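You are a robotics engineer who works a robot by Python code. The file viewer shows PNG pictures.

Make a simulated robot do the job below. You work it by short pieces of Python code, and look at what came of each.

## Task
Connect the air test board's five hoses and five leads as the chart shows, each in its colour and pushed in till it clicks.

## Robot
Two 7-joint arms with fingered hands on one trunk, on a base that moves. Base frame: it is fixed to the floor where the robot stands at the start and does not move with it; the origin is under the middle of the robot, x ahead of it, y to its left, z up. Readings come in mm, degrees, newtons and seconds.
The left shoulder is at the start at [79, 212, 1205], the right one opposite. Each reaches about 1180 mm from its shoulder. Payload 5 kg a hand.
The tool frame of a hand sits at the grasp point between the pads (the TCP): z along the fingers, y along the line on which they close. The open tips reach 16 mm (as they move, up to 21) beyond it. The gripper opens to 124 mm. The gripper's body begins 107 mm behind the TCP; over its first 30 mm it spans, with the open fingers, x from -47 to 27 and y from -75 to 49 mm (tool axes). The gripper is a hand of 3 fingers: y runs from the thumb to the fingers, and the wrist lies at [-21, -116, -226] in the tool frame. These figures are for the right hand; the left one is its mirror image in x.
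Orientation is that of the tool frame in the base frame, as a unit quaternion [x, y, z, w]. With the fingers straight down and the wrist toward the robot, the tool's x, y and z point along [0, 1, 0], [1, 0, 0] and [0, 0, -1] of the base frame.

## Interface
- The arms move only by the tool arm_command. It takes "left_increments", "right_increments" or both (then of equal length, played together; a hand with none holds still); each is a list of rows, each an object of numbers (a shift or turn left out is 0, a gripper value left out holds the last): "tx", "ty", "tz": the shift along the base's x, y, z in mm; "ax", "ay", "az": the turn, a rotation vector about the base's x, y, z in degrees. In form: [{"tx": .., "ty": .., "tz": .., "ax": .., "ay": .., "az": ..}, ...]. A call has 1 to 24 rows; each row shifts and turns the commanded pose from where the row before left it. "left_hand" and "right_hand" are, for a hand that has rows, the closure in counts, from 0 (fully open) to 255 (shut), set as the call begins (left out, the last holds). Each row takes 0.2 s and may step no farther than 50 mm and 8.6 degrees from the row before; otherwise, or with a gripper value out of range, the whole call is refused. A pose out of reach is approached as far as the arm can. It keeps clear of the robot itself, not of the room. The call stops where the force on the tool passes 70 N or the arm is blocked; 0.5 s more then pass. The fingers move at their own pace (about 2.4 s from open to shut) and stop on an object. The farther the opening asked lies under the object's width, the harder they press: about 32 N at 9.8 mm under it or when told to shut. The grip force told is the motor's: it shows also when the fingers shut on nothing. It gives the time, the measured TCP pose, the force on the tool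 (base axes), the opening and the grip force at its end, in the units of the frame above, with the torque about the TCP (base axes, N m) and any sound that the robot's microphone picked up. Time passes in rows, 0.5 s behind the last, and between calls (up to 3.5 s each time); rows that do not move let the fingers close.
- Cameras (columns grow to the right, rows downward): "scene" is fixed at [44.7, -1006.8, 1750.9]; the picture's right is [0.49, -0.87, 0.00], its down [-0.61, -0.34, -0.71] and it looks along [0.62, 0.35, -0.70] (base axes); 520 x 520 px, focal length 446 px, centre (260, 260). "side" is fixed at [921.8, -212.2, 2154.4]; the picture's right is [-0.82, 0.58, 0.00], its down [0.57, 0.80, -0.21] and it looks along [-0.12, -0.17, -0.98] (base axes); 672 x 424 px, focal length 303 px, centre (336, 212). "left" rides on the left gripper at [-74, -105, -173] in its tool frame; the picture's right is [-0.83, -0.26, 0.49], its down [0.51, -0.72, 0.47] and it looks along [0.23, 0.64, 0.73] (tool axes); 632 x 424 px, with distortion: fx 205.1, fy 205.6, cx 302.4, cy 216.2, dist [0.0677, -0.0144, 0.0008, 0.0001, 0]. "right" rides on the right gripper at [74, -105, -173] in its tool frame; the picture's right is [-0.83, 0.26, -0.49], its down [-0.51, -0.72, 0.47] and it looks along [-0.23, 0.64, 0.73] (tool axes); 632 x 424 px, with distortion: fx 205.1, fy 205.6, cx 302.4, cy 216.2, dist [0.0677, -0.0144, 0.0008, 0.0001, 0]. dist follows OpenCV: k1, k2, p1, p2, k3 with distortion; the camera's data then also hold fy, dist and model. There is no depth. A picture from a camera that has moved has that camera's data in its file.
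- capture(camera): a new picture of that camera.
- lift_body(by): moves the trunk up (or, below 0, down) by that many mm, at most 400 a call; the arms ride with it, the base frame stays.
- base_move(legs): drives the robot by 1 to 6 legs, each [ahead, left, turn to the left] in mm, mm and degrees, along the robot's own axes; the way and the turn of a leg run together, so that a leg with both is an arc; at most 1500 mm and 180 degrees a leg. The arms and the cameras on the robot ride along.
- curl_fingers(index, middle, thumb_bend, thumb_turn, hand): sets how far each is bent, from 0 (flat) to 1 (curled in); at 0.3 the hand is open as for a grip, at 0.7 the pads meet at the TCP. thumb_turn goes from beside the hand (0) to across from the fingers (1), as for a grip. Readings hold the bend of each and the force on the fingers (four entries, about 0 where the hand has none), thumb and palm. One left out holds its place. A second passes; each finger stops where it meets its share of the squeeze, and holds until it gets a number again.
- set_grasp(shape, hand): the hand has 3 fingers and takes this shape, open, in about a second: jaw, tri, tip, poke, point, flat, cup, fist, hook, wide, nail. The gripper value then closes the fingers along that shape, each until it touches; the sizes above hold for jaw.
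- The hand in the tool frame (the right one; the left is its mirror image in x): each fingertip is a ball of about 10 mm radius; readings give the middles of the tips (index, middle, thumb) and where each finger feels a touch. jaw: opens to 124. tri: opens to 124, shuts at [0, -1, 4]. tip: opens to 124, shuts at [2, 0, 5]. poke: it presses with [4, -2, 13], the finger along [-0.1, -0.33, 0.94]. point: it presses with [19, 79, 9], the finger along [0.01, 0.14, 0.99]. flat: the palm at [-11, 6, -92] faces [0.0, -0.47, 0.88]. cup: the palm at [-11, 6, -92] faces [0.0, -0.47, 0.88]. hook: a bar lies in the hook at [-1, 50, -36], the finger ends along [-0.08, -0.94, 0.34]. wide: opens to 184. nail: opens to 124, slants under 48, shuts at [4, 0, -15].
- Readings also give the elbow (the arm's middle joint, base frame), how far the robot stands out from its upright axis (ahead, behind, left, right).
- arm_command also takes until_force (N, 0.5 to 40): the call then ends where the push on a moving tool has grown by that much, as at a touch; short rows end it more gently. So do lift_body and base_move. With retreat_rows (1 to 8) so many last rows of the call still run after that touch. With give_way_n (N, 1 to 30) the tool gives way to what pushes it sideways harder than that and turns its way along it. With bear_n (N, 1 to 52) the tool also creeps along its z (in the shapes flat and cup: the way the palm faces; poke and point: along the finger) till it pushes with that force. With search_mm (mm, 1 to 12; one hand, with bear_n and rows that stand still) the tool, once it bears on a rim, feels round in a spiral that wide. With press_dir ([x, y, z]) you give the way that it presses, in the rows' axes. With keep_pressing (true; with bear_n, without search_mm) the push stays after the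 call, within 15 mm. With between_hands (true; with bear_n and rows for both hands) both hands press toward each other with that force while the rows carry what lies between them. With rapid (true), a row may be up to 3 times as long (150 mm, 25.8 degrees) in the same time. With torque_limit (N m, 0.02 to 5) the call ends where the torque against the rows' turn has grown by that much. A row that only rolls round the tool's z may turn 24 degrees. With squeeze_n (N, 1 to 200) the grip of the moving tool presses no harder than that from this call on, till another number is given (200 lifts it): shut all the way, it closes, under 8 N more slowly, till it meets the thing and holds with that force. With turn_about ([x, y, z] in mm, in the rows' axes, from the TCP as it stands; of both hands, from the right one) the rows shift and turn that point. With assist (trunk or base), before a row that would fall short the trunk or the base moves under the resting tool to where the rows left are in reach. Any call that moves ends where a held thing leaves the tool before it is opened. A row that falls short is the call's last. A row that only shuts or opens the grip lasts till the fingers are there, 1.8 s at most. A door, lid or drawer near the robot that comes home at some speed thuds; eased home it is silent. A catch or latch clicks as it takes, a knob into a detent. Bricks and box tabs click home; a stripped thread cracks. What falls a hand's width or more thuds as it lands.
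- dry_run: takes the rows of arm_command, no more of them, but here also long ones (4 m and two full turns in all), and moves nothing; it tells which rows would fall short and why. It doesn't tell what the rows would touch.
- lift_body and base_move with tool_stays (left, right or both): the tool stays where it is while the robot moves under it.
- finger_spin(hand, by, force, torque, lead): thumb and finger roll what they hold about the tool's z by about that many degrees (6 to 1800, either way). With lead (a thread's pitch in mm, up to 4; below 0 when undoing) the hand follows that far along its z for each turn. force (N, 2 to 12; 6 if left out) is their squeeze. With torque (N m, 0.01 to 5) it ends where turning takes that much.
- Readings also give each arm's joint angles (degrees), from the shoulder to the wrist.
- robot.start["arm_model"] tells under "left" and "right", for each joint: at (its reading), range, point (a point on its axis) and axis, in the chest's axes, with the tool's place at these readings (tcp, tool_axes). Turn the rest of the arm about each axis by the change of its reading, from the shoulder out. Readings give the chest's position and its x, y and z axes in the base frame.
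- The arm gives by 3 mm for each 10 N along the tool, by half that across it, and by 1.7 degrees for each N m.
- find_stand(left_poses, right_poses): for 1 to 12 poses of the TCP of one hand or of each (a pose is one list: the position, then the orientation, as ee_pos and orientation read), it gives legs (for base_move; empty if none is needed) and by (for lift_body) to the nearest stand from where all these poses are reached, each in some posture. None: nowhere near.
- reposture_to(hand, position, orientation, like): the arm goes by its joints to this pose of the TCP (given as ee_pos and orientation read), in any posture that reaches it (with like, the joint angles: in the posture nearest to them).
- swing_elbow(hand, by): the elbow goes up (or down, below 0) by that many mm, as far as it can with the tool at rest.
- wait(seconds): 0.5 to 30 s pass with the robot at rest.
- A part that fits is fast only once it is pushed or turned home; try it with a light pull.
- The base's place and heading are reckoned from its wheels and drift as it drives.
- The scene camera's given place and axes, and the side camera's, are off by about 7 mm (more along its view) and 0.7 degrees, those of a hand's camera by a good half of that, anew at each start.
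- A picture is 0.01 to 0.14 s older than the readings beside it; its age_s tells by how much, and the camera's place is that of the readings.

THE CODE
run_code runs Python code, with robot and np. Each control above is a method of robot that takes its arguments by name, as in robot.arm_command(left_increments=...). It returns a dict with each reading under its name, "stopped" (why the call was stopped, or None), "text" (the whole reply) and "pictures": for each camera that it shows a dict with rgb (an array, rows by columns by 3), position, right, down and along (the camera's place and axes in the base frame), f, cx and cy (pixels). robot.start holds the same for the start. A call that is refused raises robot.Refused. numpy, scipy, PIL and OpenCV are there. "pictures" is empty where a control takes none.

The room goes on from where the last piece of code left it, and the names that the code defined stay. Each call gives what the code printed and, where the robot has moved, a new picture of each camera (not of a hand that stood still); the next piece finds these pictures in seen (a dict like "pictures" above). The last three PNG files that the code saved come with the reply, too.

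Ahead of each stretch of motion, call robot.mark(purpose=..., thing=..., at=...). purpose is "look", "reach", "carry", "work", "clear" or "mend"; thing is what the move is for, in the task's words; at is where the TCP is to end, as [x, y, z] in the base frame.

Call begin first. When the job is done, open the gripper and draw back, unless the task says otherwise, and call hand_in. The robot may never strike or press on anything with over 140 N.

Request:
begin()

```text
The code runs in /workdir/runs/start0.
clock: 0.0
left_ee_pos: [772.6, 41.9, 1198.2]
left_orientation: [0.707, 0.707, -0.001, 0.0]
left_force: [0.1, 0.7, 0.1]
left_moment: [0.02, 0.03, 0.02]
left_opening: 123.6
left_grip_force: 0.1
left_shape: jaw
left_bend: [0.3, 0.3, 0.3, 0.97]
left_finger forces: [0.0, 0.1, 0.1, 0.0, 0.0, 0.1]
left_fingertips: [[-9.2, 70.6, 3.7], [16.0, 70.9, 4.6], [0.2, -71.6, 1.3]]
left_joint angles: [105.5, 20.8, -42.1, 102.0, 43.8, -115.2, 49.4]
left_elbow: [525.9, 356.9, 1118.7]
right_ee_pos: [405.7, -443.7, 1297.1]
right_orientation: [0.707, 0.708, 0.0, 0.0]
right_force: [-0.1, 0.1, -0.4]
right_moment: [0.0, 0.0, 0.01]
right_opening: 123.5
right_grip_force: 0.0
right_shape: jaw
right_bend: [0.3, 0.3, 0.3, 0.97]
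right_finger forces: [0.0, 0.1, 0.1, 0.0, 0.1, 0.1]
right_fingertips: [[8.9, 70.4, 4.0], [-16.0, 72.1, 4.2], [0.3, -71.7, 2.0]]
right_joint angles: [20.4, 85.4, 66.8, 129.6, 100.8, -107.6, 37.4]
right_elbow: [93.8, -692.3, 1197.1]
trunk travel left (down, up): [-400.0, 163.0]
robot x, y, heading: [2.1, -0.7, -0.0]
stands out: [868.0, 271.0, 448.0, 773.0]
chest position: [61.8, 0.3, 1215.2]
chest axes: [[0.8687, 0.0, -0.4954], [0.0, 1.0, 0.0], [0.4954, 0.0, 0.8687]]
at 0 s; pictures: scene, right, left, side
```

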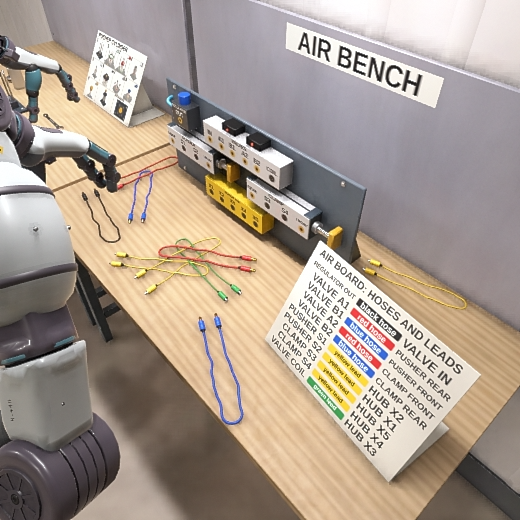

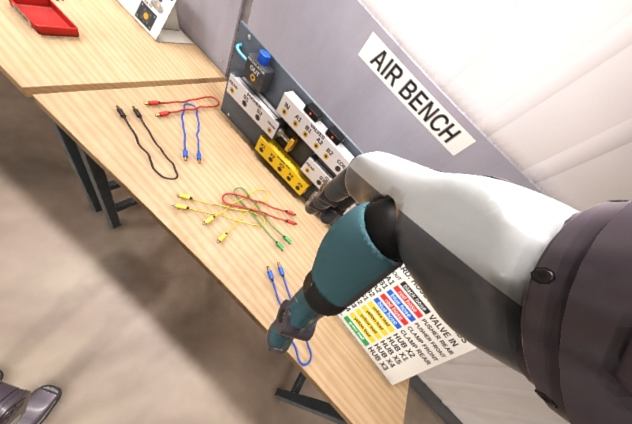

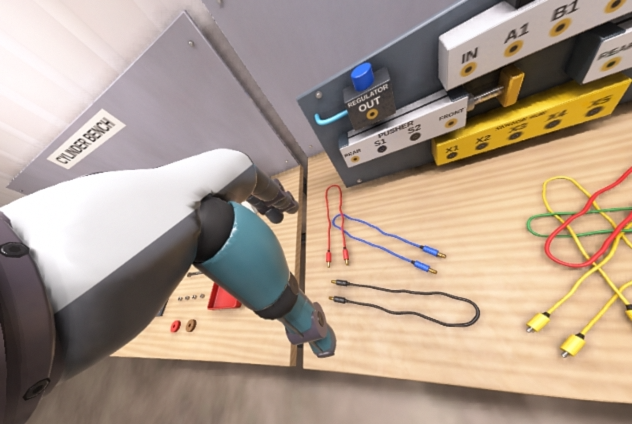

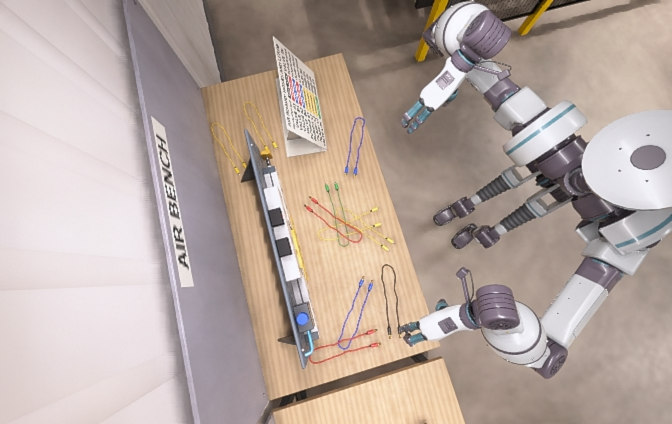

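```python
import numpy as np, cv2, os, json
from PIL import Image
print(os.getcwd())
S=robot.start
print(S.keys())
P0=S['pictures']
for k,v in P0.items():
    print(k,{a:(b if a!='rgb' else b.shape) for a,b in v.items()})
def crop(p,box,name,sc=4):
    im=Image.fromarray(p['rgb']).crop(box); im=im.resize((int(im.width*sc),int(im.height*sc)),Image.LANCZOS); im.save(name)
crop(P0['scene'],(260,230,500,490),'a.png',4)
crop(P0['scene'],(150,70,380,290),'b.png',5)
crop(P0['left'],(290,0,632,380),'c.png',3.5)
print(json.dumps(S['arm_model'],default=str))
```

```text
/workdir/runs/start0
dict_keys(['stopped', 'text', 'clock', 'left_ee_pos', 'left_orientation', 'left_force', 'left_moment', 'left_opening', 'left_grip_force', 'left_shape', 'left_bend', 'left_finger forces', 'left_fingertips', 'left_joint angles', 'left_elbow', 'right_ee_pos', 'right_orientation', 'right_force', 'right_moment', 'right_opening', 'right_grip_force', 'right_shape', 'right_bend', 'right_finger forces', 'right_fingertips', 'right_joint angles', 'right_elbow', 'trunk travel left (down, up)', 'robot x, y, heading', 'stands out', 'chest position', 'chest axes', 'pictures', 'arm_model'])
scene {'position': array([   44.7, -1006.8,  1750.9]), 'right': array([ 0.4882, -0.8727,  0.    ]), 'down': array([-0.6106, -0.3416, -0.7145]), 'along': array([ 0.6235,  0.3488, -0.6997]), 'f': 445.9, 'cx': 260.0, 'cy': 260.0, 'age_s': 0.045, 'rgb': (520, 520, 3)}
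right {'position': array([ 299.9, -371.3, 1470. ]), 'right': array([ 0.2611, -0.831 ,  0.4912]), 'down': array([-0.722 , -0.5058, -0.4721]), 'along': array([ 0.6408, -0.2314, -0.732 ]), 'f': 205.1, 'cx': 302.4, 'cy': 216.2, 'fy': 205.6, 'dist': array([ 0.0677, -0.0144,  0.0008,  0.0001,  0.    ]), 'model': 'radial', 'age_s': 0.046, 'rgb': (424, 632, 3)}
left {'position': array([ 668.1,  -29.7, 1370.1]), 'right': array([-0.2629, -0.8306, -0.4909]), 'down': array([-0.7218,  0.5069, -0.4711]), 'along': array([ 0.6402,  0.2305, -0.7329]), 'f': 205.1, 'cx': 302.4, 'cy': 216.2, 'fy': 205.6, 'dist': array([ 0.0677, -0.0144,  0.0008,  0.0001,  0.    ]), 'model': 'radial', 'age_s': 0.036, 'rgb': (424, 632, 3)}
side {'position': array([ 921.8, -212.2, 2154.4]), 'right': array([-0.8156,  0.5786,  0.    ]), 'down': array([ 0.5658,  0.7976, -0.2089]), 'along': array([-0.1209, -0.1704, -0.9779]), 'f': 302.8, 'cx': 336.0, 'cy': 212.0, 'age_s': 0.034, 'rgb': (424, 672, 3)}
{"left": {"at": [105.52, 20.81, -42.12, 102.03, 43.76, -115.17, 49.41], "range": [[-66.0, 170.0], [-23.0, 147.0], [-147.0, 147.0], [2.0, 144.0], [-164.0, 164.0], [-115.0, 115.0], [-172.0, 172.0]], "point": [[20.0, 127.9, 0.0], [20.0, 211.7, 0.0], [149.2, 262.7, 35.9], [452.0, 359.2, 147.6], [461.6, 269.9, 262.5], [414.4, 63.5, 475.5], [464.9, 63.5, 453.7]], "axis": [[0.0, -1.0, 0.0], [-0.2677, 0.0, 0.9635], [-0.9006, -0.3553, -0.2502], [0.4335, -0.6933, -0.5757], [0.1572, 0.6872, -0.7093], [-0.3007, -0.6508, -0.6972], [-0.9182, 0.0, 0.396]], "slides": [false, false, false, false, false, false, false], "tcp": [626.6, 42.2, 336.8], "tool_axes": [[-0.0001, 1.0, -0.0002], [0.8689, 0.0001, 0.495], [0.495, -0.0001, -0.8689]]}, "right": {"at": [20.37, 85.39, 66.82, 129.62, 100.84, -107.65, 37.37], "range": [[-66.0, 170.0], [-23.0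, 147.0], [-147.0, 147.0], [2.0, 144.0], [-164.0, 164.0], [-115.0, 115.0], [-172.0, 172.0]], "point": [[20.0, -128.0, 0.0], [20.0, -211.7, 0.0], [24.0, -354.8, -10.8], [35.2, -691.2, -0.3], [40.0, -638.7, 135.7], [46.3, -464.9, 380.5], [96.8, -464.9, 358.7]], "axis": [[0.0, -1.0, 0.0], [-0.9375, 0.0, -0.348], [0.0279, -0.9968, -0.0753], [-0.9984, -0.0316, 0.0479], [0.0208, 0.5788, 0.8152], [0.2404, -0.7944, 0.5578], [0.9185, 0.0002, -0.3954]], "slides": [false, false, false, false, false, false, false], "tcp": [258.6, -443.6, 242.0], "tool_axes": [[-0.0004, 1.0, -0.0005], [0.8686, 0.0006, 0.4956], [0.4956, -0.0002, -0.8686]]}}
at 0 s; pictures: a.png, b.png, c.png
```

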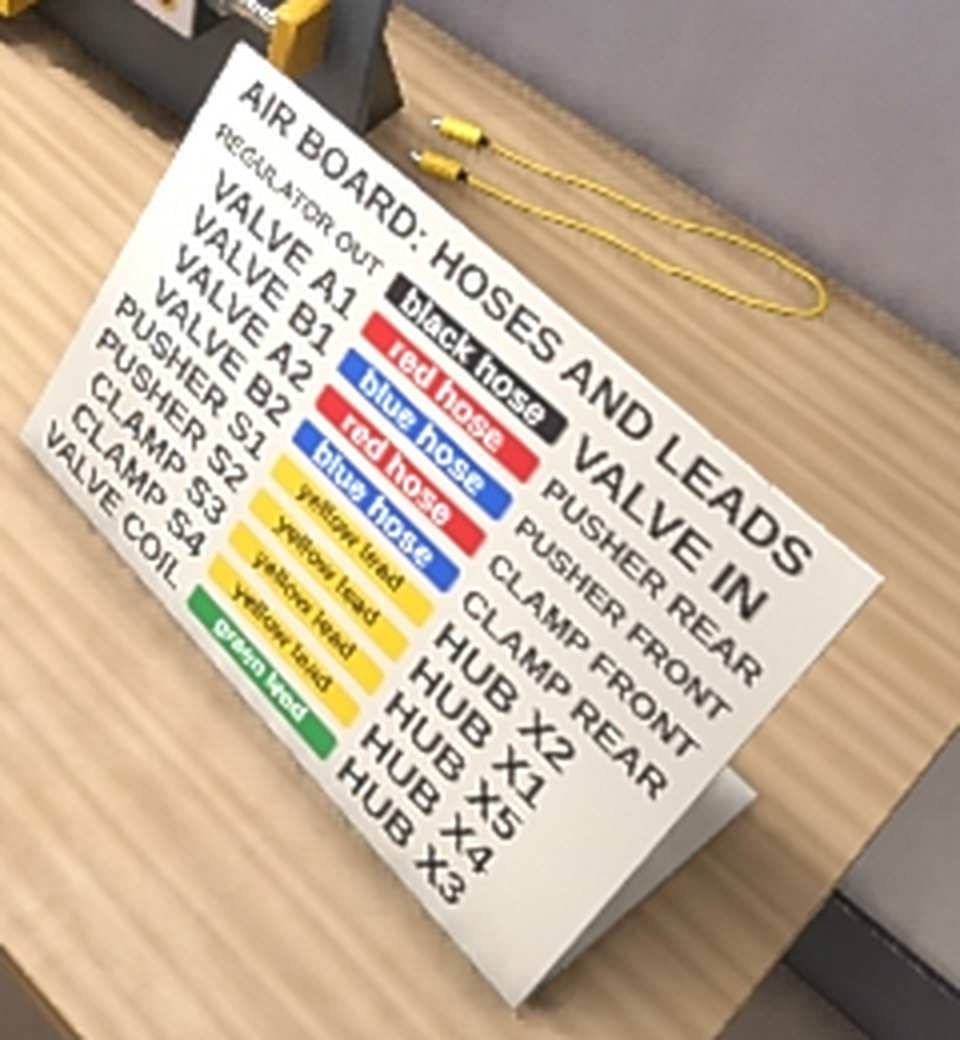

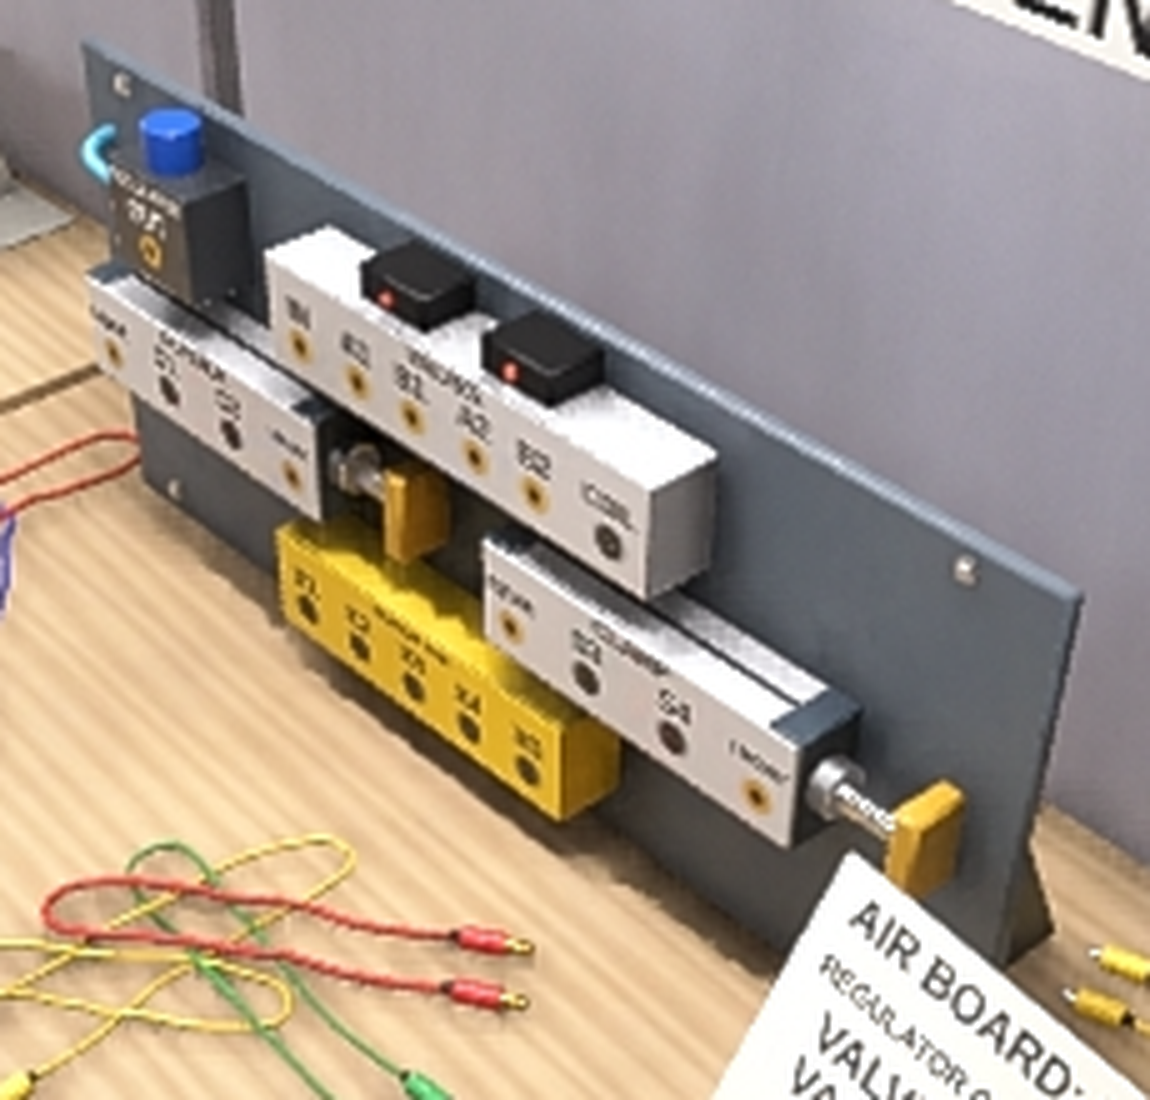

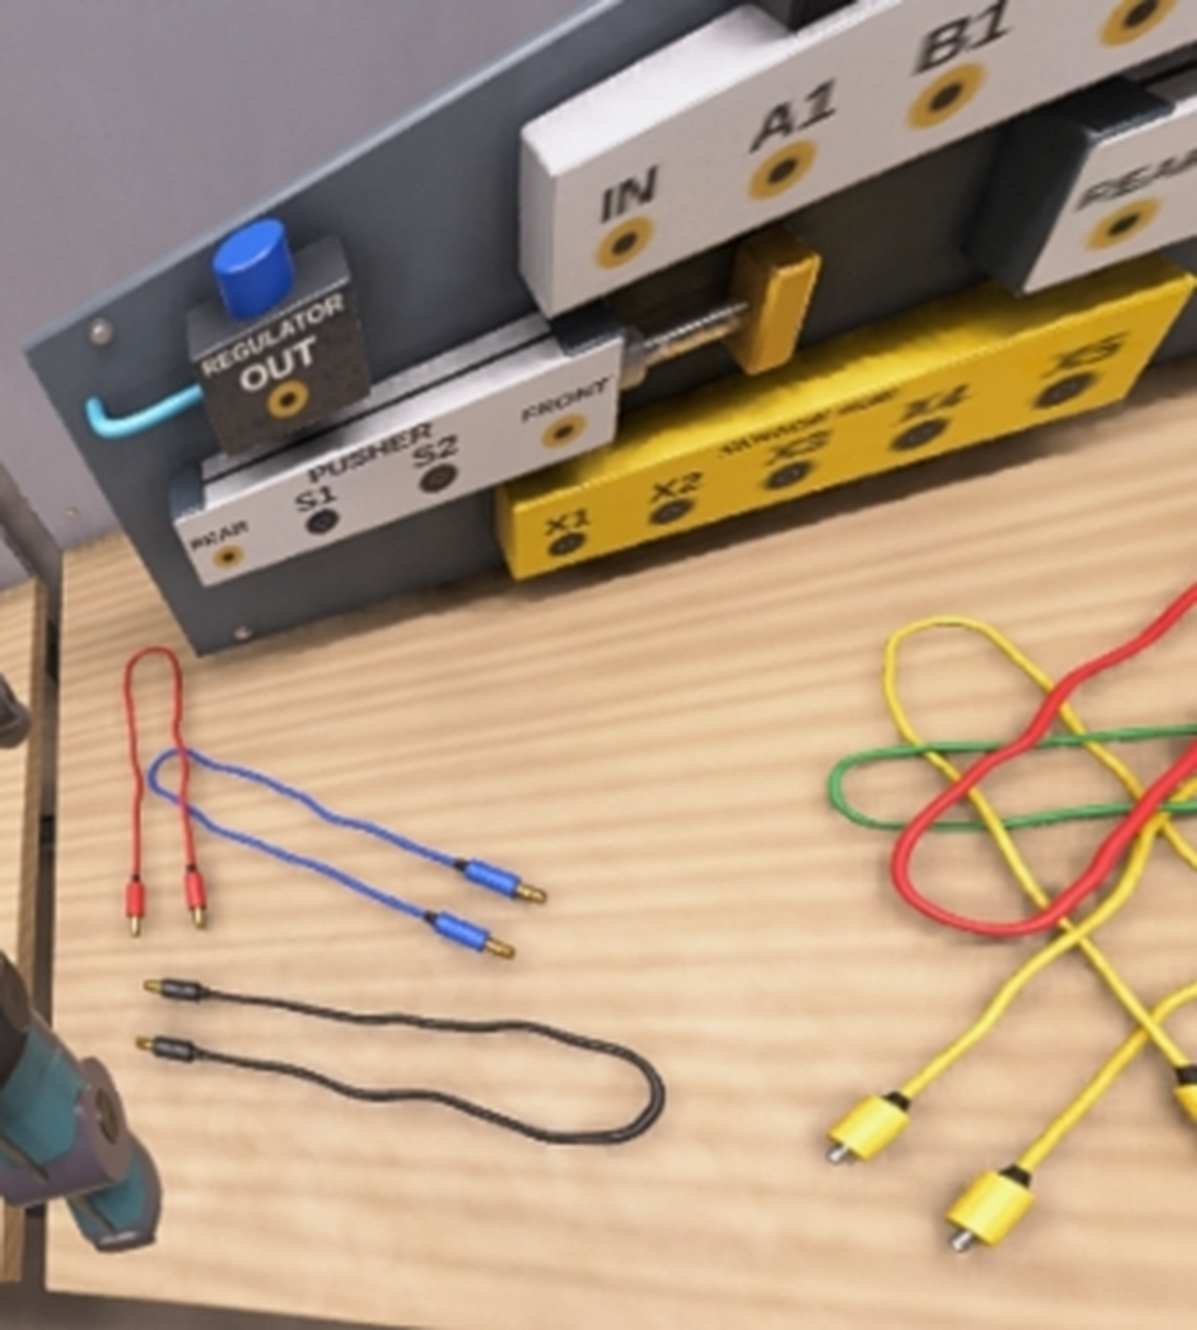

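```python
import time
from scipy.spatial.transform import Rotation as Rot
from scipy.optimize import least_squares
from PIL import ImageDraw
def crop(p,box,name,sc=4,grid=10,pts=None):
    im=Image.fromarray(p['rgb']).crop(box); im=im.resize((int(im.width*sc),int(im.height*sc)),Image.BICUBIC)
    d=ImageDraw.Draw(im)
    if grid:
        for x in range((box[0]//grid+1)*grid,box[2],grid):
            X=(x+0.5-box[0])*sc; d.line([(X,0),(X,6)],fill=(255,0,255)); 
            if x%(2*grid)==0: d.text((X-8,7),str(x),fill=(255,0,255))
        for y in range((box[1]//grid+1)*grid,box[3],grid):
            Y=(y+0.5-box[1])*sc; d.line([(0,Y),(6,Y)],fill=(255,0,255)); 
            if y%(2*grid)==0: d.text((8,Y-5),str(y),fill=(255,0,255))
    if pts is not None:
        for q in pts:
            X=(q[0]+0.5-box[0])*sc;Y=(q[1]+0.5-box[1])*sc
            d.line([(X-5,Y),(X+5,Y)],fill=(0,255,255));d.line([(X,Y-5),(X,Y+5)],fill=(0,255,255))
    im.save(name)
crop(P0['side'],(190,30,420,260),'a.png',5)
crop(P0['side'],(230,190,460,420),'b.png',5)
crop(P0['right'],(100,20,380,300),'c.png',4.5)
```

```text
at 0 s; pictures: a.png, b.png, c.png
```

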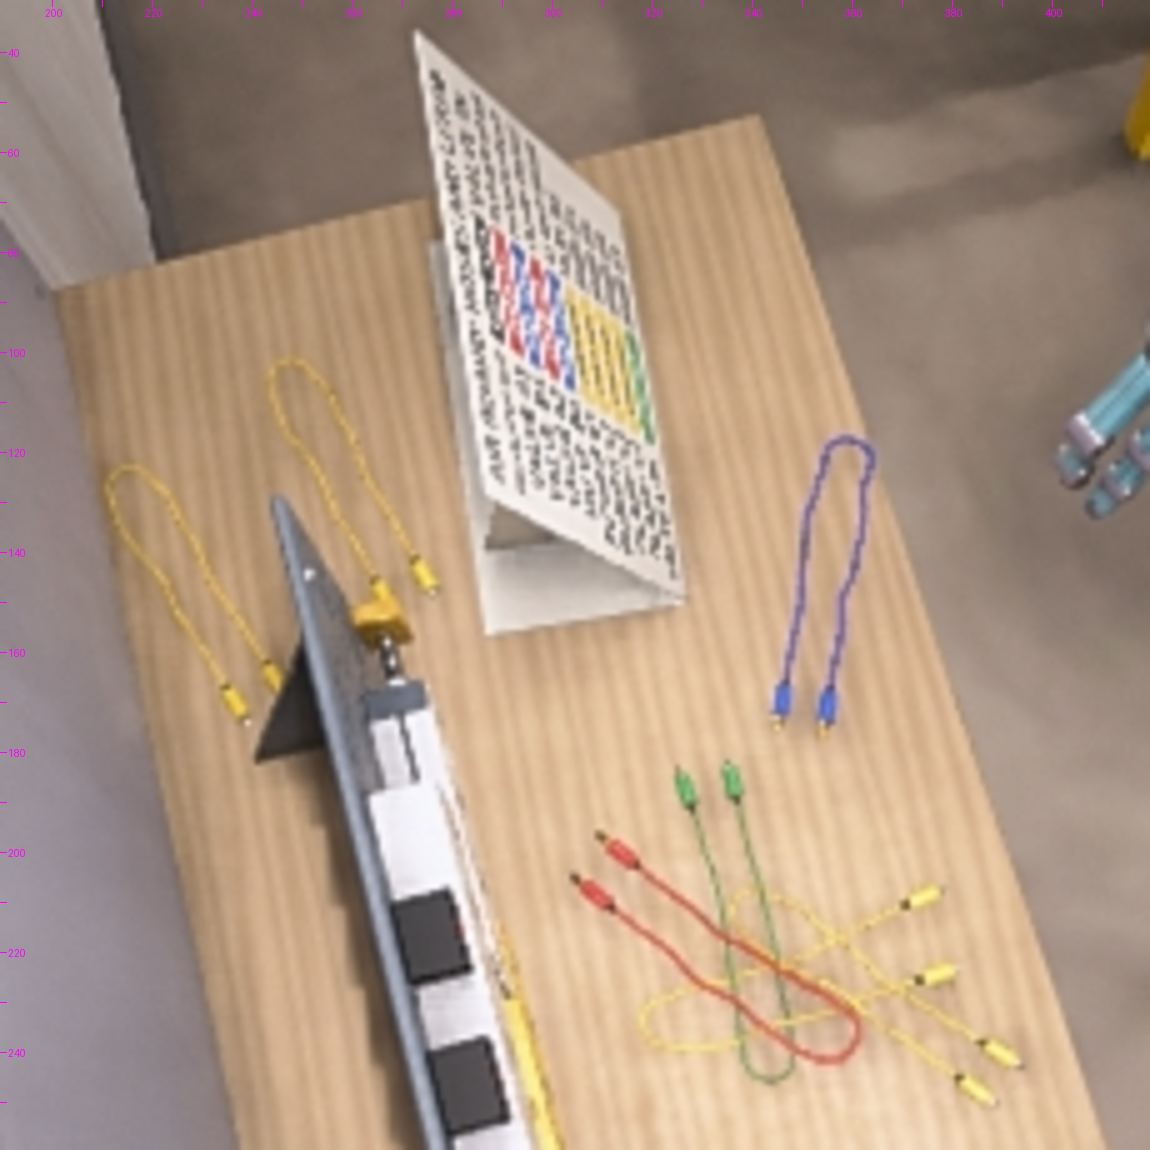

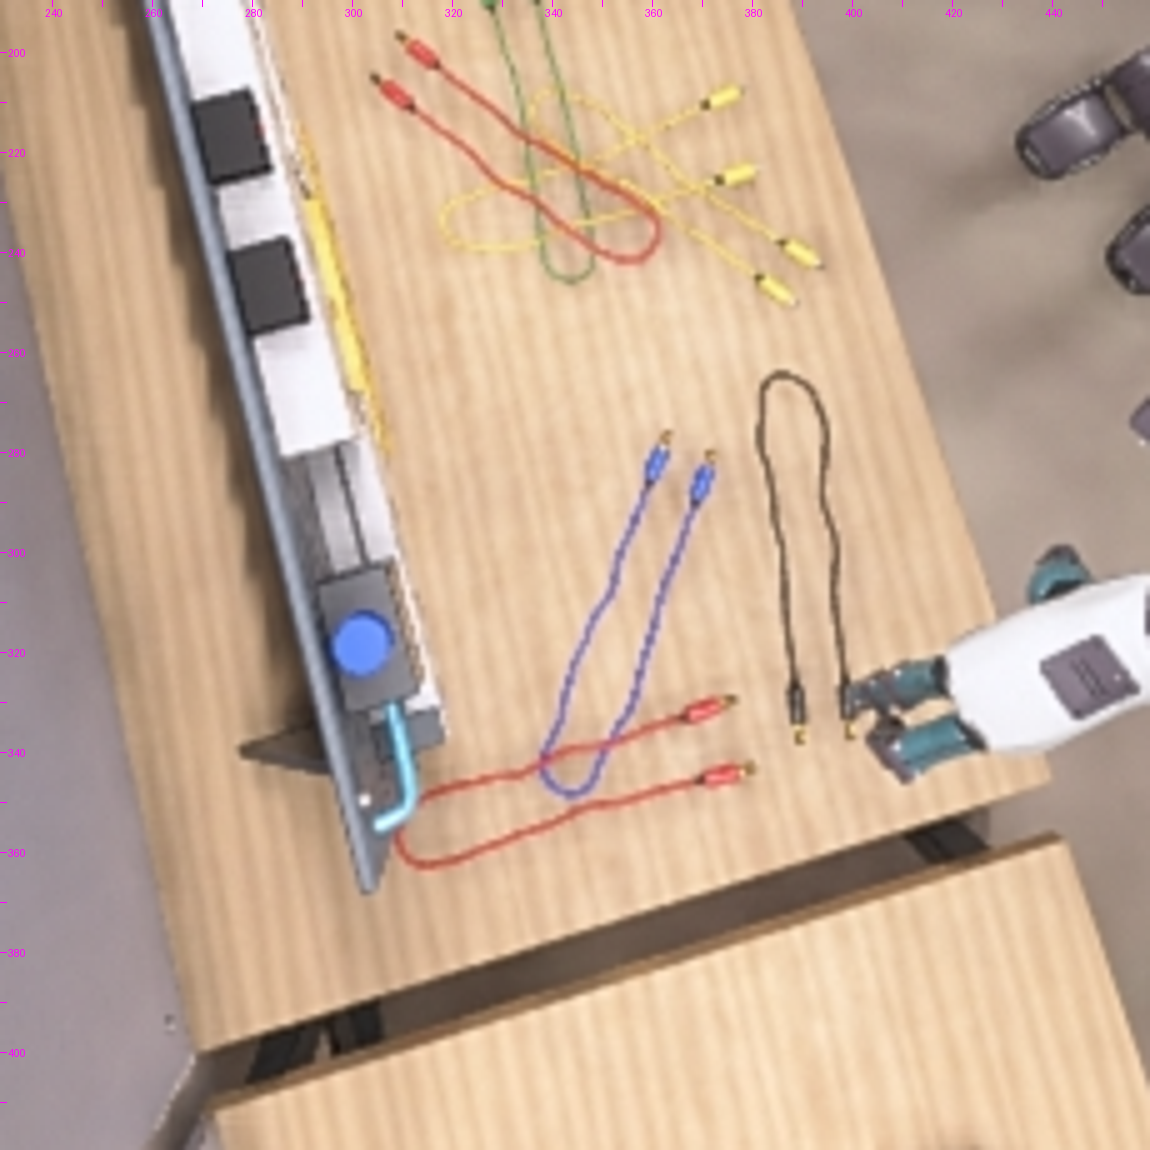

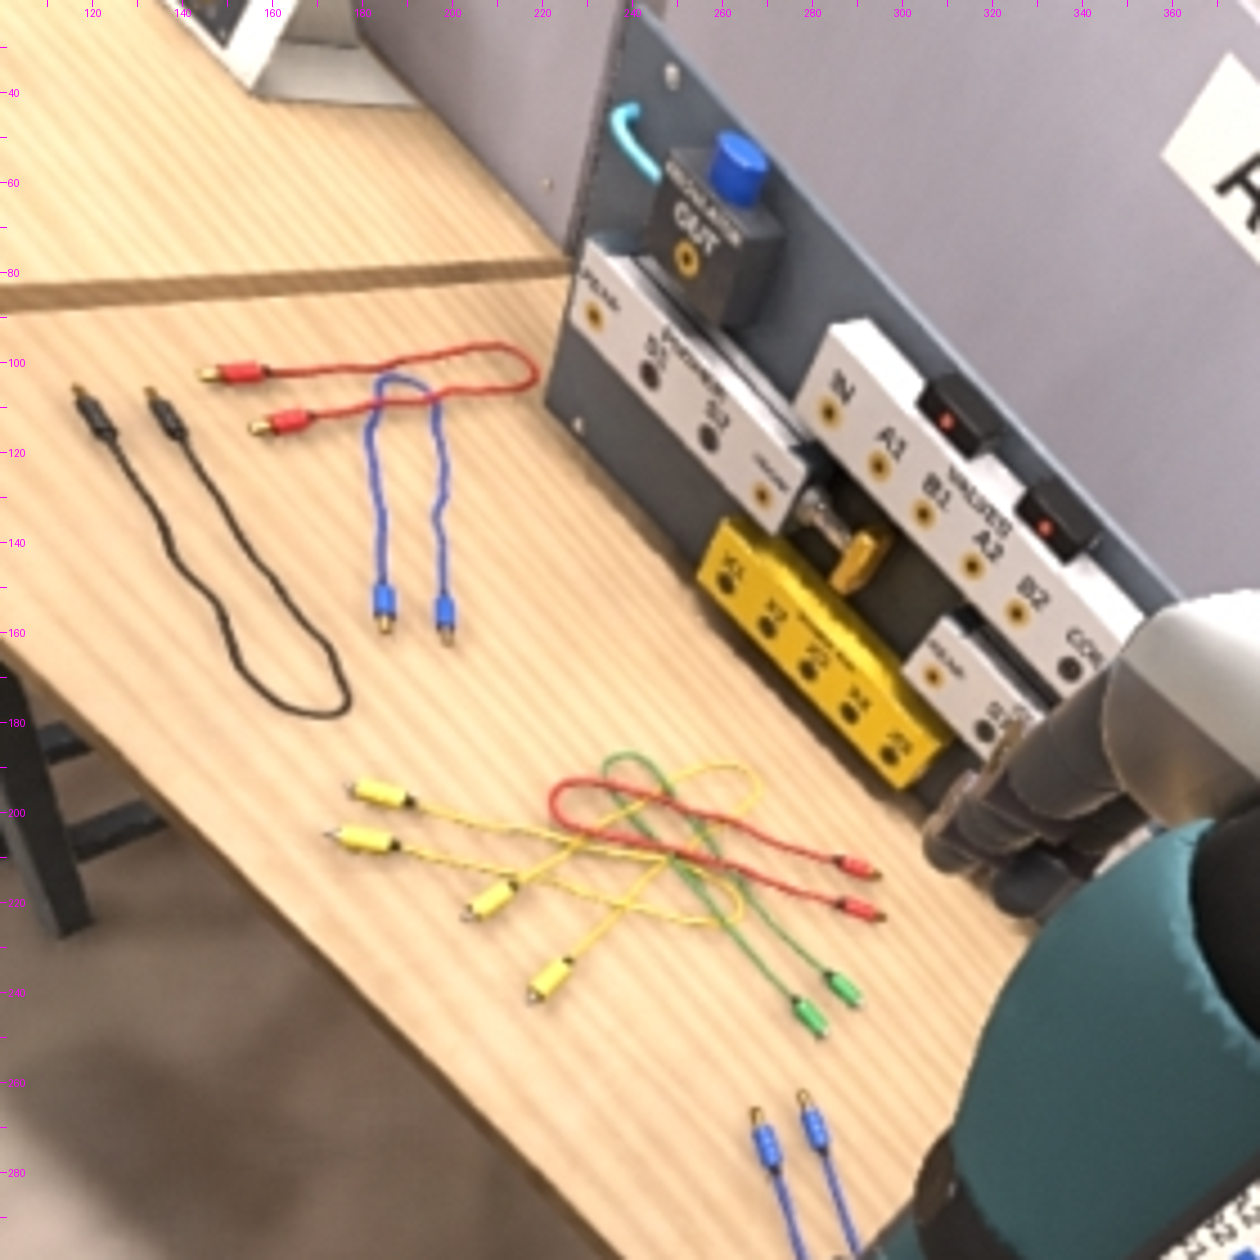

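```python
lib = r'''
import numpy as np, cv2, pickle
from PIL import Image, ImageDraw
from scipy.spatial.transform import Rotation as Rot, Slerp
from scipy.optimize import least_squares
np.set_printoptions(precision=2,suppress=True,linewidth=160)
def unit(v):
    v=np.asarray(v,float); return v/np.linalg.norm(v)
def crop(p,box,name,sc=4,grid=10,pts=None,lines=None):
    box=[int(round(b)) for b in box]
    im=Image.fromarray(p['rgb']).crop(box); im=im.resize((int(im.width*sc),int(im.height*sc)),Image.BICUBIC)
    d=ImageDraw.Draw(im)
    if grid:
        for x in range((box[0]//grid+1)*grid,box[2],grid):
            X=(x-box[0])*sc; d.line([(X,0),(X,6)],fill=(255,0,255))
            if x%(2*grid)==0: d.text((X-8,7),str(x),fill=(255,0,255))
        for y in range((box[1]//grid+1)*grid,box[3],grid):
            Y=(y-box[1])*sc; d.line([(0,Y),(6,Y)],fill=(255,0,255))
            if y%(2*grid)==0: d.text((8,Y-5),str(y),fill=(255,0,255))
    if pts is not None:
        for q in pts:
            X=(q[0]-box[0])*sc;Y=(q[1]-box[1])*sc
            d.line([(X-5,Y),(X+5,Y)],fill=(0,255,255));d.line([(X,Y-5),(X,Y+5)],fill=(0,255,255))
    if lines is not None:
        for L in lines:
            d.line([((q[0]-box[0])*sc,(q[1]-box[1])*sc) for q in L],fill=(0,255,255))
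    if name: im.save(name)
    return im
def camRT(p,corr=None):
    R=np.array([p['right'],p['down'],p['along']],float).T
    U,_,Vt=np.linalg.svd(R); R=U@Vt
    t=np.array(p['position'],float)
    if corr is not None:
        t=t+R@corr[:3]; R=R@Rot.from_rotvec(np.radians(corr[3:6])).as_matrix()
    return R,t
def proj(p,X,corr=None):
    R,t=camRT(p,corr); X=np.asarray(X,float)
    c=(X-t)@R; x=c[...,0]/c[...,2]; y=c[...,1]/c[...,2]
    if 'dist' in p:
        k1,k2,p1,p2,k3=p['dist']; r2=x*x+y*y; k=1+k1*r2+k2*r2*r2+k3*r2**3
        x,y=x*k+2*p1*x*y+p2*(r2+2*x*x), y*k+p1*(r2+2*y*y)+2*p2*x*y
    return np.stack([p['f']*x+p['cx'],p.get('fy',p['f'])*y+p['cy']],-1)
def ray(p,uv,corr=None):
    R,t=camRT(p,corr); uv=np.asarray(uv,float)
    xd=(uv[...,0]-p['cx'])/p['f']; yd=(uv[...,1]-p['cy'])/p.get('fy',p['f']); x,y=xd.copy(),yd.copy()
    if 'dist' in p:
        k1,k2,p1,p2,k3=p['dist']
        for _ in range(30):
            r2=x*x+y*y; k=1+k1*r2+k2*r2*r2
            x,y=(xd-2*p1*x*y-p2*(r2+2*x*x))/k,(yd-p1*(r2+2*y*y)-2*p2*x*y)/k
    d=np.stack([x,y,np.ones_like(x)],-1)@R.T
    return t,d/np.linalg.norm(d,axis=-1,keepdims=True)
def onz(p,uv,z,corr=None):
    t,d=ray(p,uv,corr); return t+d*((z-t[2])/d[...,2])[...,None]
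def onplane(p,uv,o,n,corr=None):
    t,d=ray(p,uv,corr); return t+d*(((o-t)@n)/(d@n))[...,None]
def tri(rays):
    A=np.zeros((3,3));b=np.zeros(3)
    for t,d in rays:
        M=np.eye(3)-np.outer(d,d);A+=M;b+=M@t
    return np.linalg.solve(A,b)
'''
open('lib.py','w').write(lib); exec(lib)
def cv(d,o,s): return {k:np.array(o)+np.array(v)/s for k,v in d.items()}
ob={}
ob['scene']=cv(dict(OUT=(150,252),IN=(300,346),A1=(357,383),B1=(411,417),A2=(474,456),B2=(534,494),COIL=(608,542),PR=(113,353),S1=(169,392),S2=(230,435),PF=(291,476),CR=(510,627),S3=(586,678),S4=(674,738),CF=(756,796),X1=(308,610),X2=(359,647),X3=(413,687),X4=(468,728),X5=(527,771),R2a=(483,940),R2b=(476,995),knob=(170,125)),(150,70),5)
ob['left']=cv(dict(OUT=(287,399),IN=(624,242),A1=(782,171),B1=(945,97),A2=(1138,14),PR=(228,556),S1=(322,522),S2=(437,478),PF=(562,431),CR=(1123,225),X1=(566,545),X2=(670,512),X3=(788,475),X4=(918,436),X5=(1062,391),R1a=(135,896),R1b=(195,888),B1a=(492,877),B1b=(461,932),Ka=(181,990),Kb=(173,1049),Y1a=(869,1127),Y1b=(990,1210),knob=(251,247)),(290,0),3.5)
ob['right']=cv(dict(OUT=(686,258),IN=(829,412),A1=(879,465),B1=(923,513),A2=(972,565),B2=(1017,612),COIL=(1069,669),PR=(594,316),S1=(649,375),S2=(708,437),PF=(762,495),CR=(933,676),S3=(984,731),X1=(726,582),X2=(767,626),X3=(808,669),X4=(849,712),X5=(889,754),R1a=(239,373),R1b=(289,420),B1a=(445,611),B1b=(384,601),Ka=(167,417),Kb=(94,415),Y1a=(380,795),Y1b=(366,839),Y2a=(491,900),Y2b=(550,978),R2a=(856,867),R2b=(860,909),Ga=(845,990),Gb=(811,1017),B2a=(814,1128),B2b=(766,1146),knob=(741,152)),(100,20),4.5)
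ob['side']=cv(dict(B2a=(782,700),B2b=(827,706),Ga=(685,790),Gb=(732,782),R2b=(621,851),R2a=(597,894),Y2b=(923,897),Y2a=(938,974),Y1b=(1001,1052),Y1a=(976,1089),Y4a=(235,702),Y3a=(424,575)),(190,30),5)
ob['side'].update(cv(dict(B1a=(657,465),B1b=(702,485),Ka=(796,704),R1b=(706,710),R1a=(722,776),knob=(361,644)),(230,190),5))
crop(P0['scene'],(70,150,270,350),'a.png',6)
names=sorted(set(sum([list(o) for o in ob.values()],[])))
for n in names:
    cs=[c for c in ob if n in ob[c]]
    if len(cs)>1:
        X=tri([ray(P0[c],ob[c][n]) for c in cs]); print(n,X,{c:np.round(proj(P0[c],X)-ob[c][n],1).tolist() for c in cs})
```

```text
A1 [ 985.71 -353.55 1085.32] {'scene': [0.0, 1.2], 'left': [0.3, -1.2], 'right': [-0.1, -0.7]}
A2 [ 950.84 -451.69 1085.18] {'scene': [-0.1, 1.5], 'left': [0.3, -1.3], 'right': [0.1, -0.8]}
B1 [ 968.81 -400.17 1085.37] {'scene': [-0.0, 1.3], 'left': [0.3, -1.1], 'right': [0.1, -0.8]}
B1a [ 847.13 -125.2   830.23] {'left': [-0.2, -1.2], 'right': [0.3, 0.6], 'side': [0.7, 0.4]}
B1b [825.25 -89.54 827.76] {'left': [-0.2, -1.5], 'right': [0.3, 0.6], 'side': [0.8, 0.3]}
B2 [ 933.34 -499.33 1086.56] {'scene': [-0.2, 1.2], 'right': [0.4, -0.9]}
B2a [ 602.87 -574.5   821.43] {'right': [1.2, 0.5], 'side': [0.5, 0.8]}
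B2b [ 572.62 -544.55  823.14] {'right': [1.4, 0.6], 'side': [0.6, 0.9]}
COIL [ 912.99 -555.05 1085.8 ] {'scene': [-0.2, 1.4], 'right': [0.5, -1.0]}
CR [ 939.52 -479.22  986.69] {'scene': [-0.2, 1.5], 'left': [0.5, -1.3], 'right': [0.1, -0.8]}
Ga [ 725.78 -556.74  821.25] {'right': [0.8, 0.3], 'side': [0.4, 0.6]}
Gb [ 686.34 -537.82  821.97] {'right': [0.8, 0.3], 'side': [0.4, 0.6]}
IN [1004.47 -301.87 1085.48] {'scene': [0.1, 1.2], 'left': [0.2, -0.8], 'right': [-0.0, -0.9]}
Ka [867.    97.   833.36] {'left': [0.6, -1.1], 'right': [0.7, 0.7], 'side': [1.1, 0.7]}
Kb [829.16 120.53 837.3 ] {'left': [0.1, -0.3], 'right': [-0.3, -0.1]}
OUT [1055.86 -155.71 1085.69] {'scene': [0.3, 1.0], 'left': [0.1, -0.8], 'right': [-0.3, -0.9]}
PF [1010.1  -281.99  987.11] {'scene': [0.0, 1.3], 'left': [0.3, -0.8], 'right': [-0.1, -0.9]}
PR [1075.85  -94.79  988.2 ] {'scene': [0.1, 1.2], 'left': [0.1, -0.8], 'right': [-0.4, -1.0]}
R1a [951.68 104.51 831.17] {'left': [0.4, 0.0], 'right': [0.7, 0.2], 'side': [0.5, 0.5]}
R1b [932.17  54.69 834.79] {'left': [0.5, -0.4], 'right': [0.1, 0.1], 'side': [0.3, 0.4]}
R2a [ 843.84 -518.09  836.69] {'scene': [1.0, 1.4], 'right': [0.8, -1.2], 'side': [1.2, 0.3]}
R2b [ 803.86 -537.26  836.55] {'scene': [1.1, 1.2], 'right': [0.9, -1.0], 'side': [1.3, 0.5]}
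S1 [1054.91 -155.58  987.03] {'scene': [0.0, 1.2], 'left': [0.0, -0.9], 'right': [-0.2, -0.8]}
S2 [1031.57 -220.91  987.3 ] {'scene': [0.1, 1.1], 'left': [0.2, -0.8], 'right': [-0.2, -0.8]}
S3 [ 917.93 -540.05  987.47] {'scene': [-0.4, 1.5], 'right': [0.6, -1.0]}
X1 [1007.78 -286.3   888.58] {'scene': [-0.2, 1.2], 'left': [0.2, -1.2], 'right': [-0.2, -0.6]}
X2 [ 989.27 -337.68  888.86] {'scene': [-0.2, 1.3], 'left': [0.3, -1.0], 'right': [-0.1, -0.8]}
X3 [ 970.83 -389.4   888.9 ] {'scene': [-0.3, 1.3], 'left': [0.2, -1.0], 'right': [0.0, -0.7]}
X4 [ 952.35 -440.51  888.69] {'scene': [-0.3, 1.4], 'left': [0.5, -1.3], 'right': [-0.1, -0.8]}
X5 [ 934.65 -491.77  888.33] {'scene': [-0.4, 1.4], 'left': [0.3, -1.2], 'right': [0.1, -0.7]}
Y1a [ 673.24 -184.6   827.12] {'left': [-0.0, -1.4], 'right': [0.8, 0.6], 'side': [0.8, 0.5]}
Y1b [ 636.03 -197.38  829.05] {'left': [0.2, -2.5], 'right': [0.3, 0.7], 'side': [0.9, 0.6]}
Y2a [ 640.52 -285.99  830.2 ] {'right': [1.0, 0.3], 'side': [0.5, 0.4]}
Y2b [ 609.13 -349.22  828.63] {'right': [1.2, 0.3], 'side': [0.6, 0.5]}
knob [1080.68 -165.62 1159.47] {'scene': [0.8, 1.1], 'left': [-0.3, -0.9], 'right': [0.4, -0.6], 'side': [0.9, 0.4]}
at 0 s; pictures: a.png
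```

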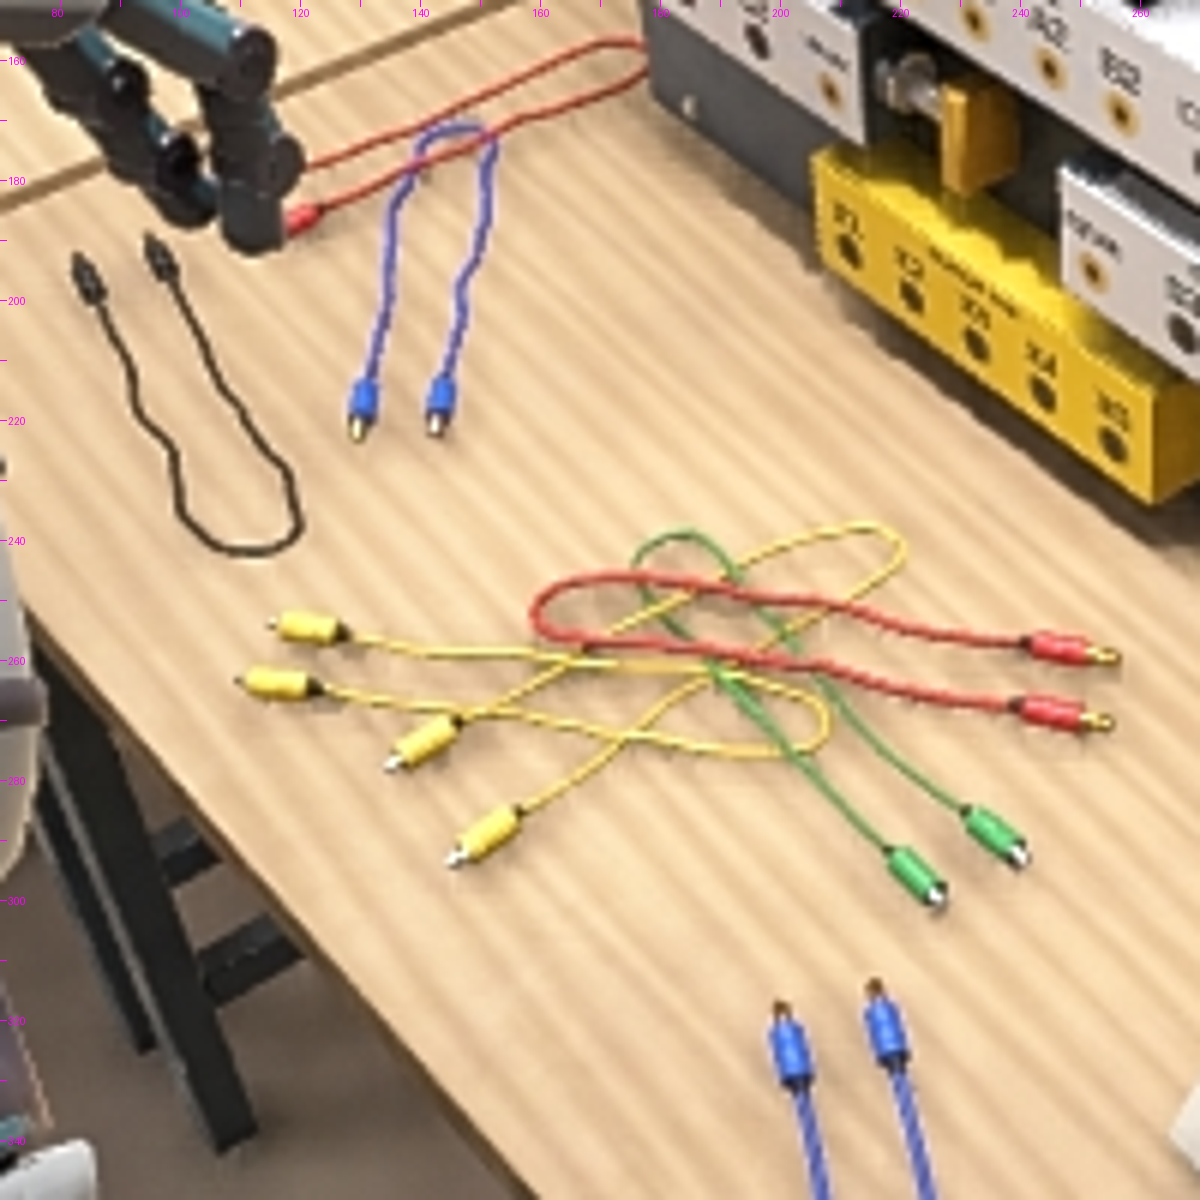

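```python
ob['scene'].update(cv(dict(B1a=(440,398),B1b=(363,402),Ka=(164,262),Kb=(89,283),Y1a=(308,627),Y1b=(277,684),Y2a=(427,741),Y2b=(486,835),Ga=(992,831),Gb=(915,874),B2a=(886,1028),B2b=(791,1052),R2a=(1059,649),R2b=(1051,714)),(70,150),6))
ob['scene'].update(cv(dict(Y4a=(461,129),Y4b=(439,166)),(260,230),4))
ports='OUT IN A1 B1 A2 B2 COIL PR S1 S2 PF CR S3 S4 CF X1 X2 X3 X4 X5'.split()
rowof={p:(0 if i<7 else 1 if i<15 else 2) for i,p in enumerate(ports)}
plugs=[n for n in set(sum([list(o) for o in ob.values()],[])) if n not in ports and n!='knob']
plugs.sort()
cams=['scene','side','left','right']
def unpack(x):
    C={c:x[6*i:6*i+6] for i,c in enumerate(cams)}; i=24
    yaw,dist,z0,z1,z2,zp=x[i:i+6]; i+=6
    n=np.array([np.cos(np.radians(yaw)),np.sin(np.radians(yaw)),0]); l=np.array([-n[1],n[0],0])
    X={}
    for p in ports: X[p]=n*dist+l*x[i]+np.array([0,0,[z0,z1,z2][rowof[p]]]); i+=1
    for p in plugs: X[p]=np.array([x[i],x[i+1],zp]); i+=2
    X['knob']=x[i:i+3]
    return C,X,n,l
x0=np.r_[np.zeros(24),-19.5,1047,1086,987,888,830,np.zeros(20),np.tile([800,-300],len(plugs)),1080,-165,1159]
def res(x):
    C,X,n,l=unpack(x); r=[]
    for c in cams:
        for k,uv in ob[c].items(): r+=list((proj(P0[c],X[k],C[c])-uv)/(0.3 if k in ports else 0.5))
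        s=(5,0.5) if c in('scene','side') else (2.5,0.3)
        r+=list(C[c][:3]/s[0])+list(C[c][3:]/s[1])
    return np.array(r)
sol=least_squares(res,x0,loss='soft_l1'); C0,X0,nb,lb=unpack(sol.x)
print(np.sqrt(np.mean(sol.fun**2)),sol.x[24:30]); print(C0)
for k in ports+plugs: print(k,X0[k],round(X0[k]@nb,1),round(X0[k]@lb,1))
```

```text
0.4670158927793195 [ -19.36 1049.89 1083.09  983.17  883.33  831.34]
{'scene': array([ -5.83,   0.63, -15.24,  -0.3 ,   0.37,   0.03]), 'side': array([ 1.2 ,  1.03,  1.64, -0.1 ,  0.18,  0.08]), 'left': array([ 1.49, -0.16,  1.2 , -0.04, -0.18, -0.3 ]), 'right': array([ 0.6 , -1.56, -0.21,  0.08,  0.08, -0.39])}
OUT [1058.52 -154.5  1083.09] 1049.9 205.1
IN [1007.   -301.16 1083.09] 1049.9 49.7
A1 [ 988.78 -353.02 1083.09] 1049.9 -5.3
B1 [ 972.23 -400.11 1083.09] 1049.9 -55.2
A2 [ 954.17 -451.51 1083.09] 1049.9 -109.7
B2 [ 937.36 -499.36 1083.09] 1049.9 -160.4
COIL [ 917.5  -555.9  1083.09] 1049.9 -220.3
PR [1080.07  -93.17  983.17] 1049.9 270.1
S1 [1058.49 -154.61  983.17] 1049.9 205.0
S2 [1035.4  -220.3   983.17] 1049.9 135.4
PF [1013.84 -281.68  983.17] 1049.9 70.3
CR [ 944.05 -480.31  983.17] 1049.9 -140.2
S3 [ 922.59 -541.39  983.17] 1049.9 -205.0
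S4 [ 898.8  -609.12  983.17] 1049.9 -276.8
CF [ 877.72 -669.12  983.17] 1049.9 -340.4
X1 [1012.15 -286.48  883.33] 1049.9 65.2
X2 [ 993.94 -338.31  883.33] 1049.9 10.3
X3 [ 975.56 -390.64  883.33] 1049.9 -45.2
X4 [ 957.5  -442.03  883.33] 1049.9 -99.7
X5 [ 939.38 -493.61  883.33] 1049.9 -154.3
B1a [ 846.54 -123.78  831.34] 839.7 163.8
B1b [823.78 -88.63 831.34] 806.6 189.4
B2a [ 602.73 -569.66  831.34] 757.5 -337.7
B2b [ 572.55 -540.6   831.34] 719.4 -320.3
Ga [ 723.55 -551.21  831.34] 865.4 -280.2
Gb [ 684.33 -533.41  831.34] 822.5 -276.4
Ka [866.79  99.14 831.34] 784.9 380.8
Kb [831.16 122.06 831.34] 743.7 390.7
R1a [950.99 106.16 831.34] 862.0 415.4
R1b [933.53  56.97 831.34] 861.9 363.2
R2a [ 843.67 -517.7   831.34] 967.6 -208.8
R2b [ 803.47 -536.91  831.34] 936.0 -240.2
Y1a [ 673.92 -182.88  831.34] 696.4 50.8
Y1b [ 636.46 -195.6   831.34] 665.3 26.4
Y2a [ 640.73 -284.24  831.34] 698.7 -55.8
Y2b [ 608.25 -347.07  831.34] 688.9 -125.8
Y3a [ 803.16 -863.65  831.34] 1044.0 -548.6
Y4a [1013.3  -858.18  831.34] 1240.5 -473.8
Y4b [ 969.49 -856.13  831.34] 1198.5 -486.4
at 0 s; pictures: none, as the robot has not moved
```

```python
UP=np.array([0,0,1.]); MB=np.array([nb,lb,UP])  # base -> board axes
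def B(X): return np.asarray(X)@MB.T
def W(X): return np.asarray(X,float)@MB
def ortho(p,corr,z,nr,lr,res=1.0,name=None,grid=100):
    ns=np.arange(nr[1],nr[0],-res); ls=np.arange(lr[1],lr[0],-res)
    N,L=np.meshgrid(ns,ls,indexing='ij'); X=W(np.stack([N,L,np.full_like(N,z)],-1))
    uv=proj(p,X,corr).astype(np.float32)-0.5
    im=cv2.remap(p['rgb'],uv[...,0],uv[...,1],cv2.INTER_CUBIC)
    im=Image.fromarray(im); d=ImageDraw.Draw(im)
    for n in range(int(np.ceil(nr[0]/grid))*grid,int(nr[1]),grid):
        y=(nr[1]-n)/res; d.text((2,y-5),str(n),fill=(255,0,255))
        for l in range(int(np.ceil(lr[0]/grid))*grid,int(lr[1]),grid):
            x=(lr[1]-l)/res; d.line([(x-3,y),(x+3,y)],fill=(255,0,255)); d.line([(x,y-3),(x,y+3)],fill=(255,0,255))
    for l in range(int(np.ceil(lr[0]/grid))*grid,int(lr[1]),grid):
        d.text(((lr[1]-l)/res-10,2),str(l),fill=(255,0,255))
    if name: im.save(name)
    return im
ortho(P0['side'],C0['side'],829,(500,1450),(-1100,600),1.1,'a.png')
ortho(P0['left'],C0['left'],831,(600,1000),(-200,480),0.5,'b.png',50)
def T2(a,b): 
    X=tri([ray(P0['scene'],np.array(a,float),C0['scene']),ray(P0['side'],np.array(b,float),C0['side'])]); return B(X), proj(P0['scene'],X,C0['scene'])-a
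print('chart top left',T2((260+243/4,230+42/4),(190+490/5,30+497/5)))
print('chart top right',T2((260+884/4,230+579/4),(190+416/5,30+32/5)))
print('chart bot left',T2((260+20/4,230+438/4),(190+683/5,30+600/5)))
print('chart bot right',T2((260+516/4,230+1008/4),(190+618/5,30+210/5)))
print('board top right',T2((150+1080/5,70+597/5),(190+278/5,30+496/5)))
print('board top left',T2((150+85/5,70+42/5),(230+368/5,190+890/5)))
print('pad top',T2((150+925/5,70+805/5),(190+378/5,30+612/5)))
print('foot', B(onz(P0['side'],np.array((190+257/5,30+762/5)),823,C0['side'])), 'chart base',B(onz(P0['side'],np.array((190+487/5,30+633/5)),823,C0['side'])))
print('casters',B(onz(P0['side'],np.array((436,220.)),60,C0['side'])),B(onz(P0['side'],np.array((452,242.)),60,C0['side'])))
```

```text
chart top left (array([ 962.66, -473.86, 1084.03]), array([-1.32,  0.41]))
chart top right (array([ 917.44, -890.73, 1085.02]), array([-0.63,  0.18]))
chart bot left (array([ 816.33, -459.05,  826.1 ]), array([ 0.55, -0.13]))
chart bot right (array([ 768.38, -874.13,  829.33]), array([-0.43,  0.1 ]))
board top right (array([1104.75, -475.18, 1158.05]), array([-0.6 ,  0.25]))
board top left (array([1104.83,  341.65, 1158.35]), array([ 0.4 , -0.05]))
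pad top (array([1071.79, -432.97, 1023.98]), array([-0.23,  0.08]))
foot [1235.16 -416.36  823.  ] chart base [1001.97 -480.04  823.  ]
casters [150.72 -68.14  60.  ] [ 97.3  108.46  60.  ]
at 0 s; pictures: a.png, b.png
```

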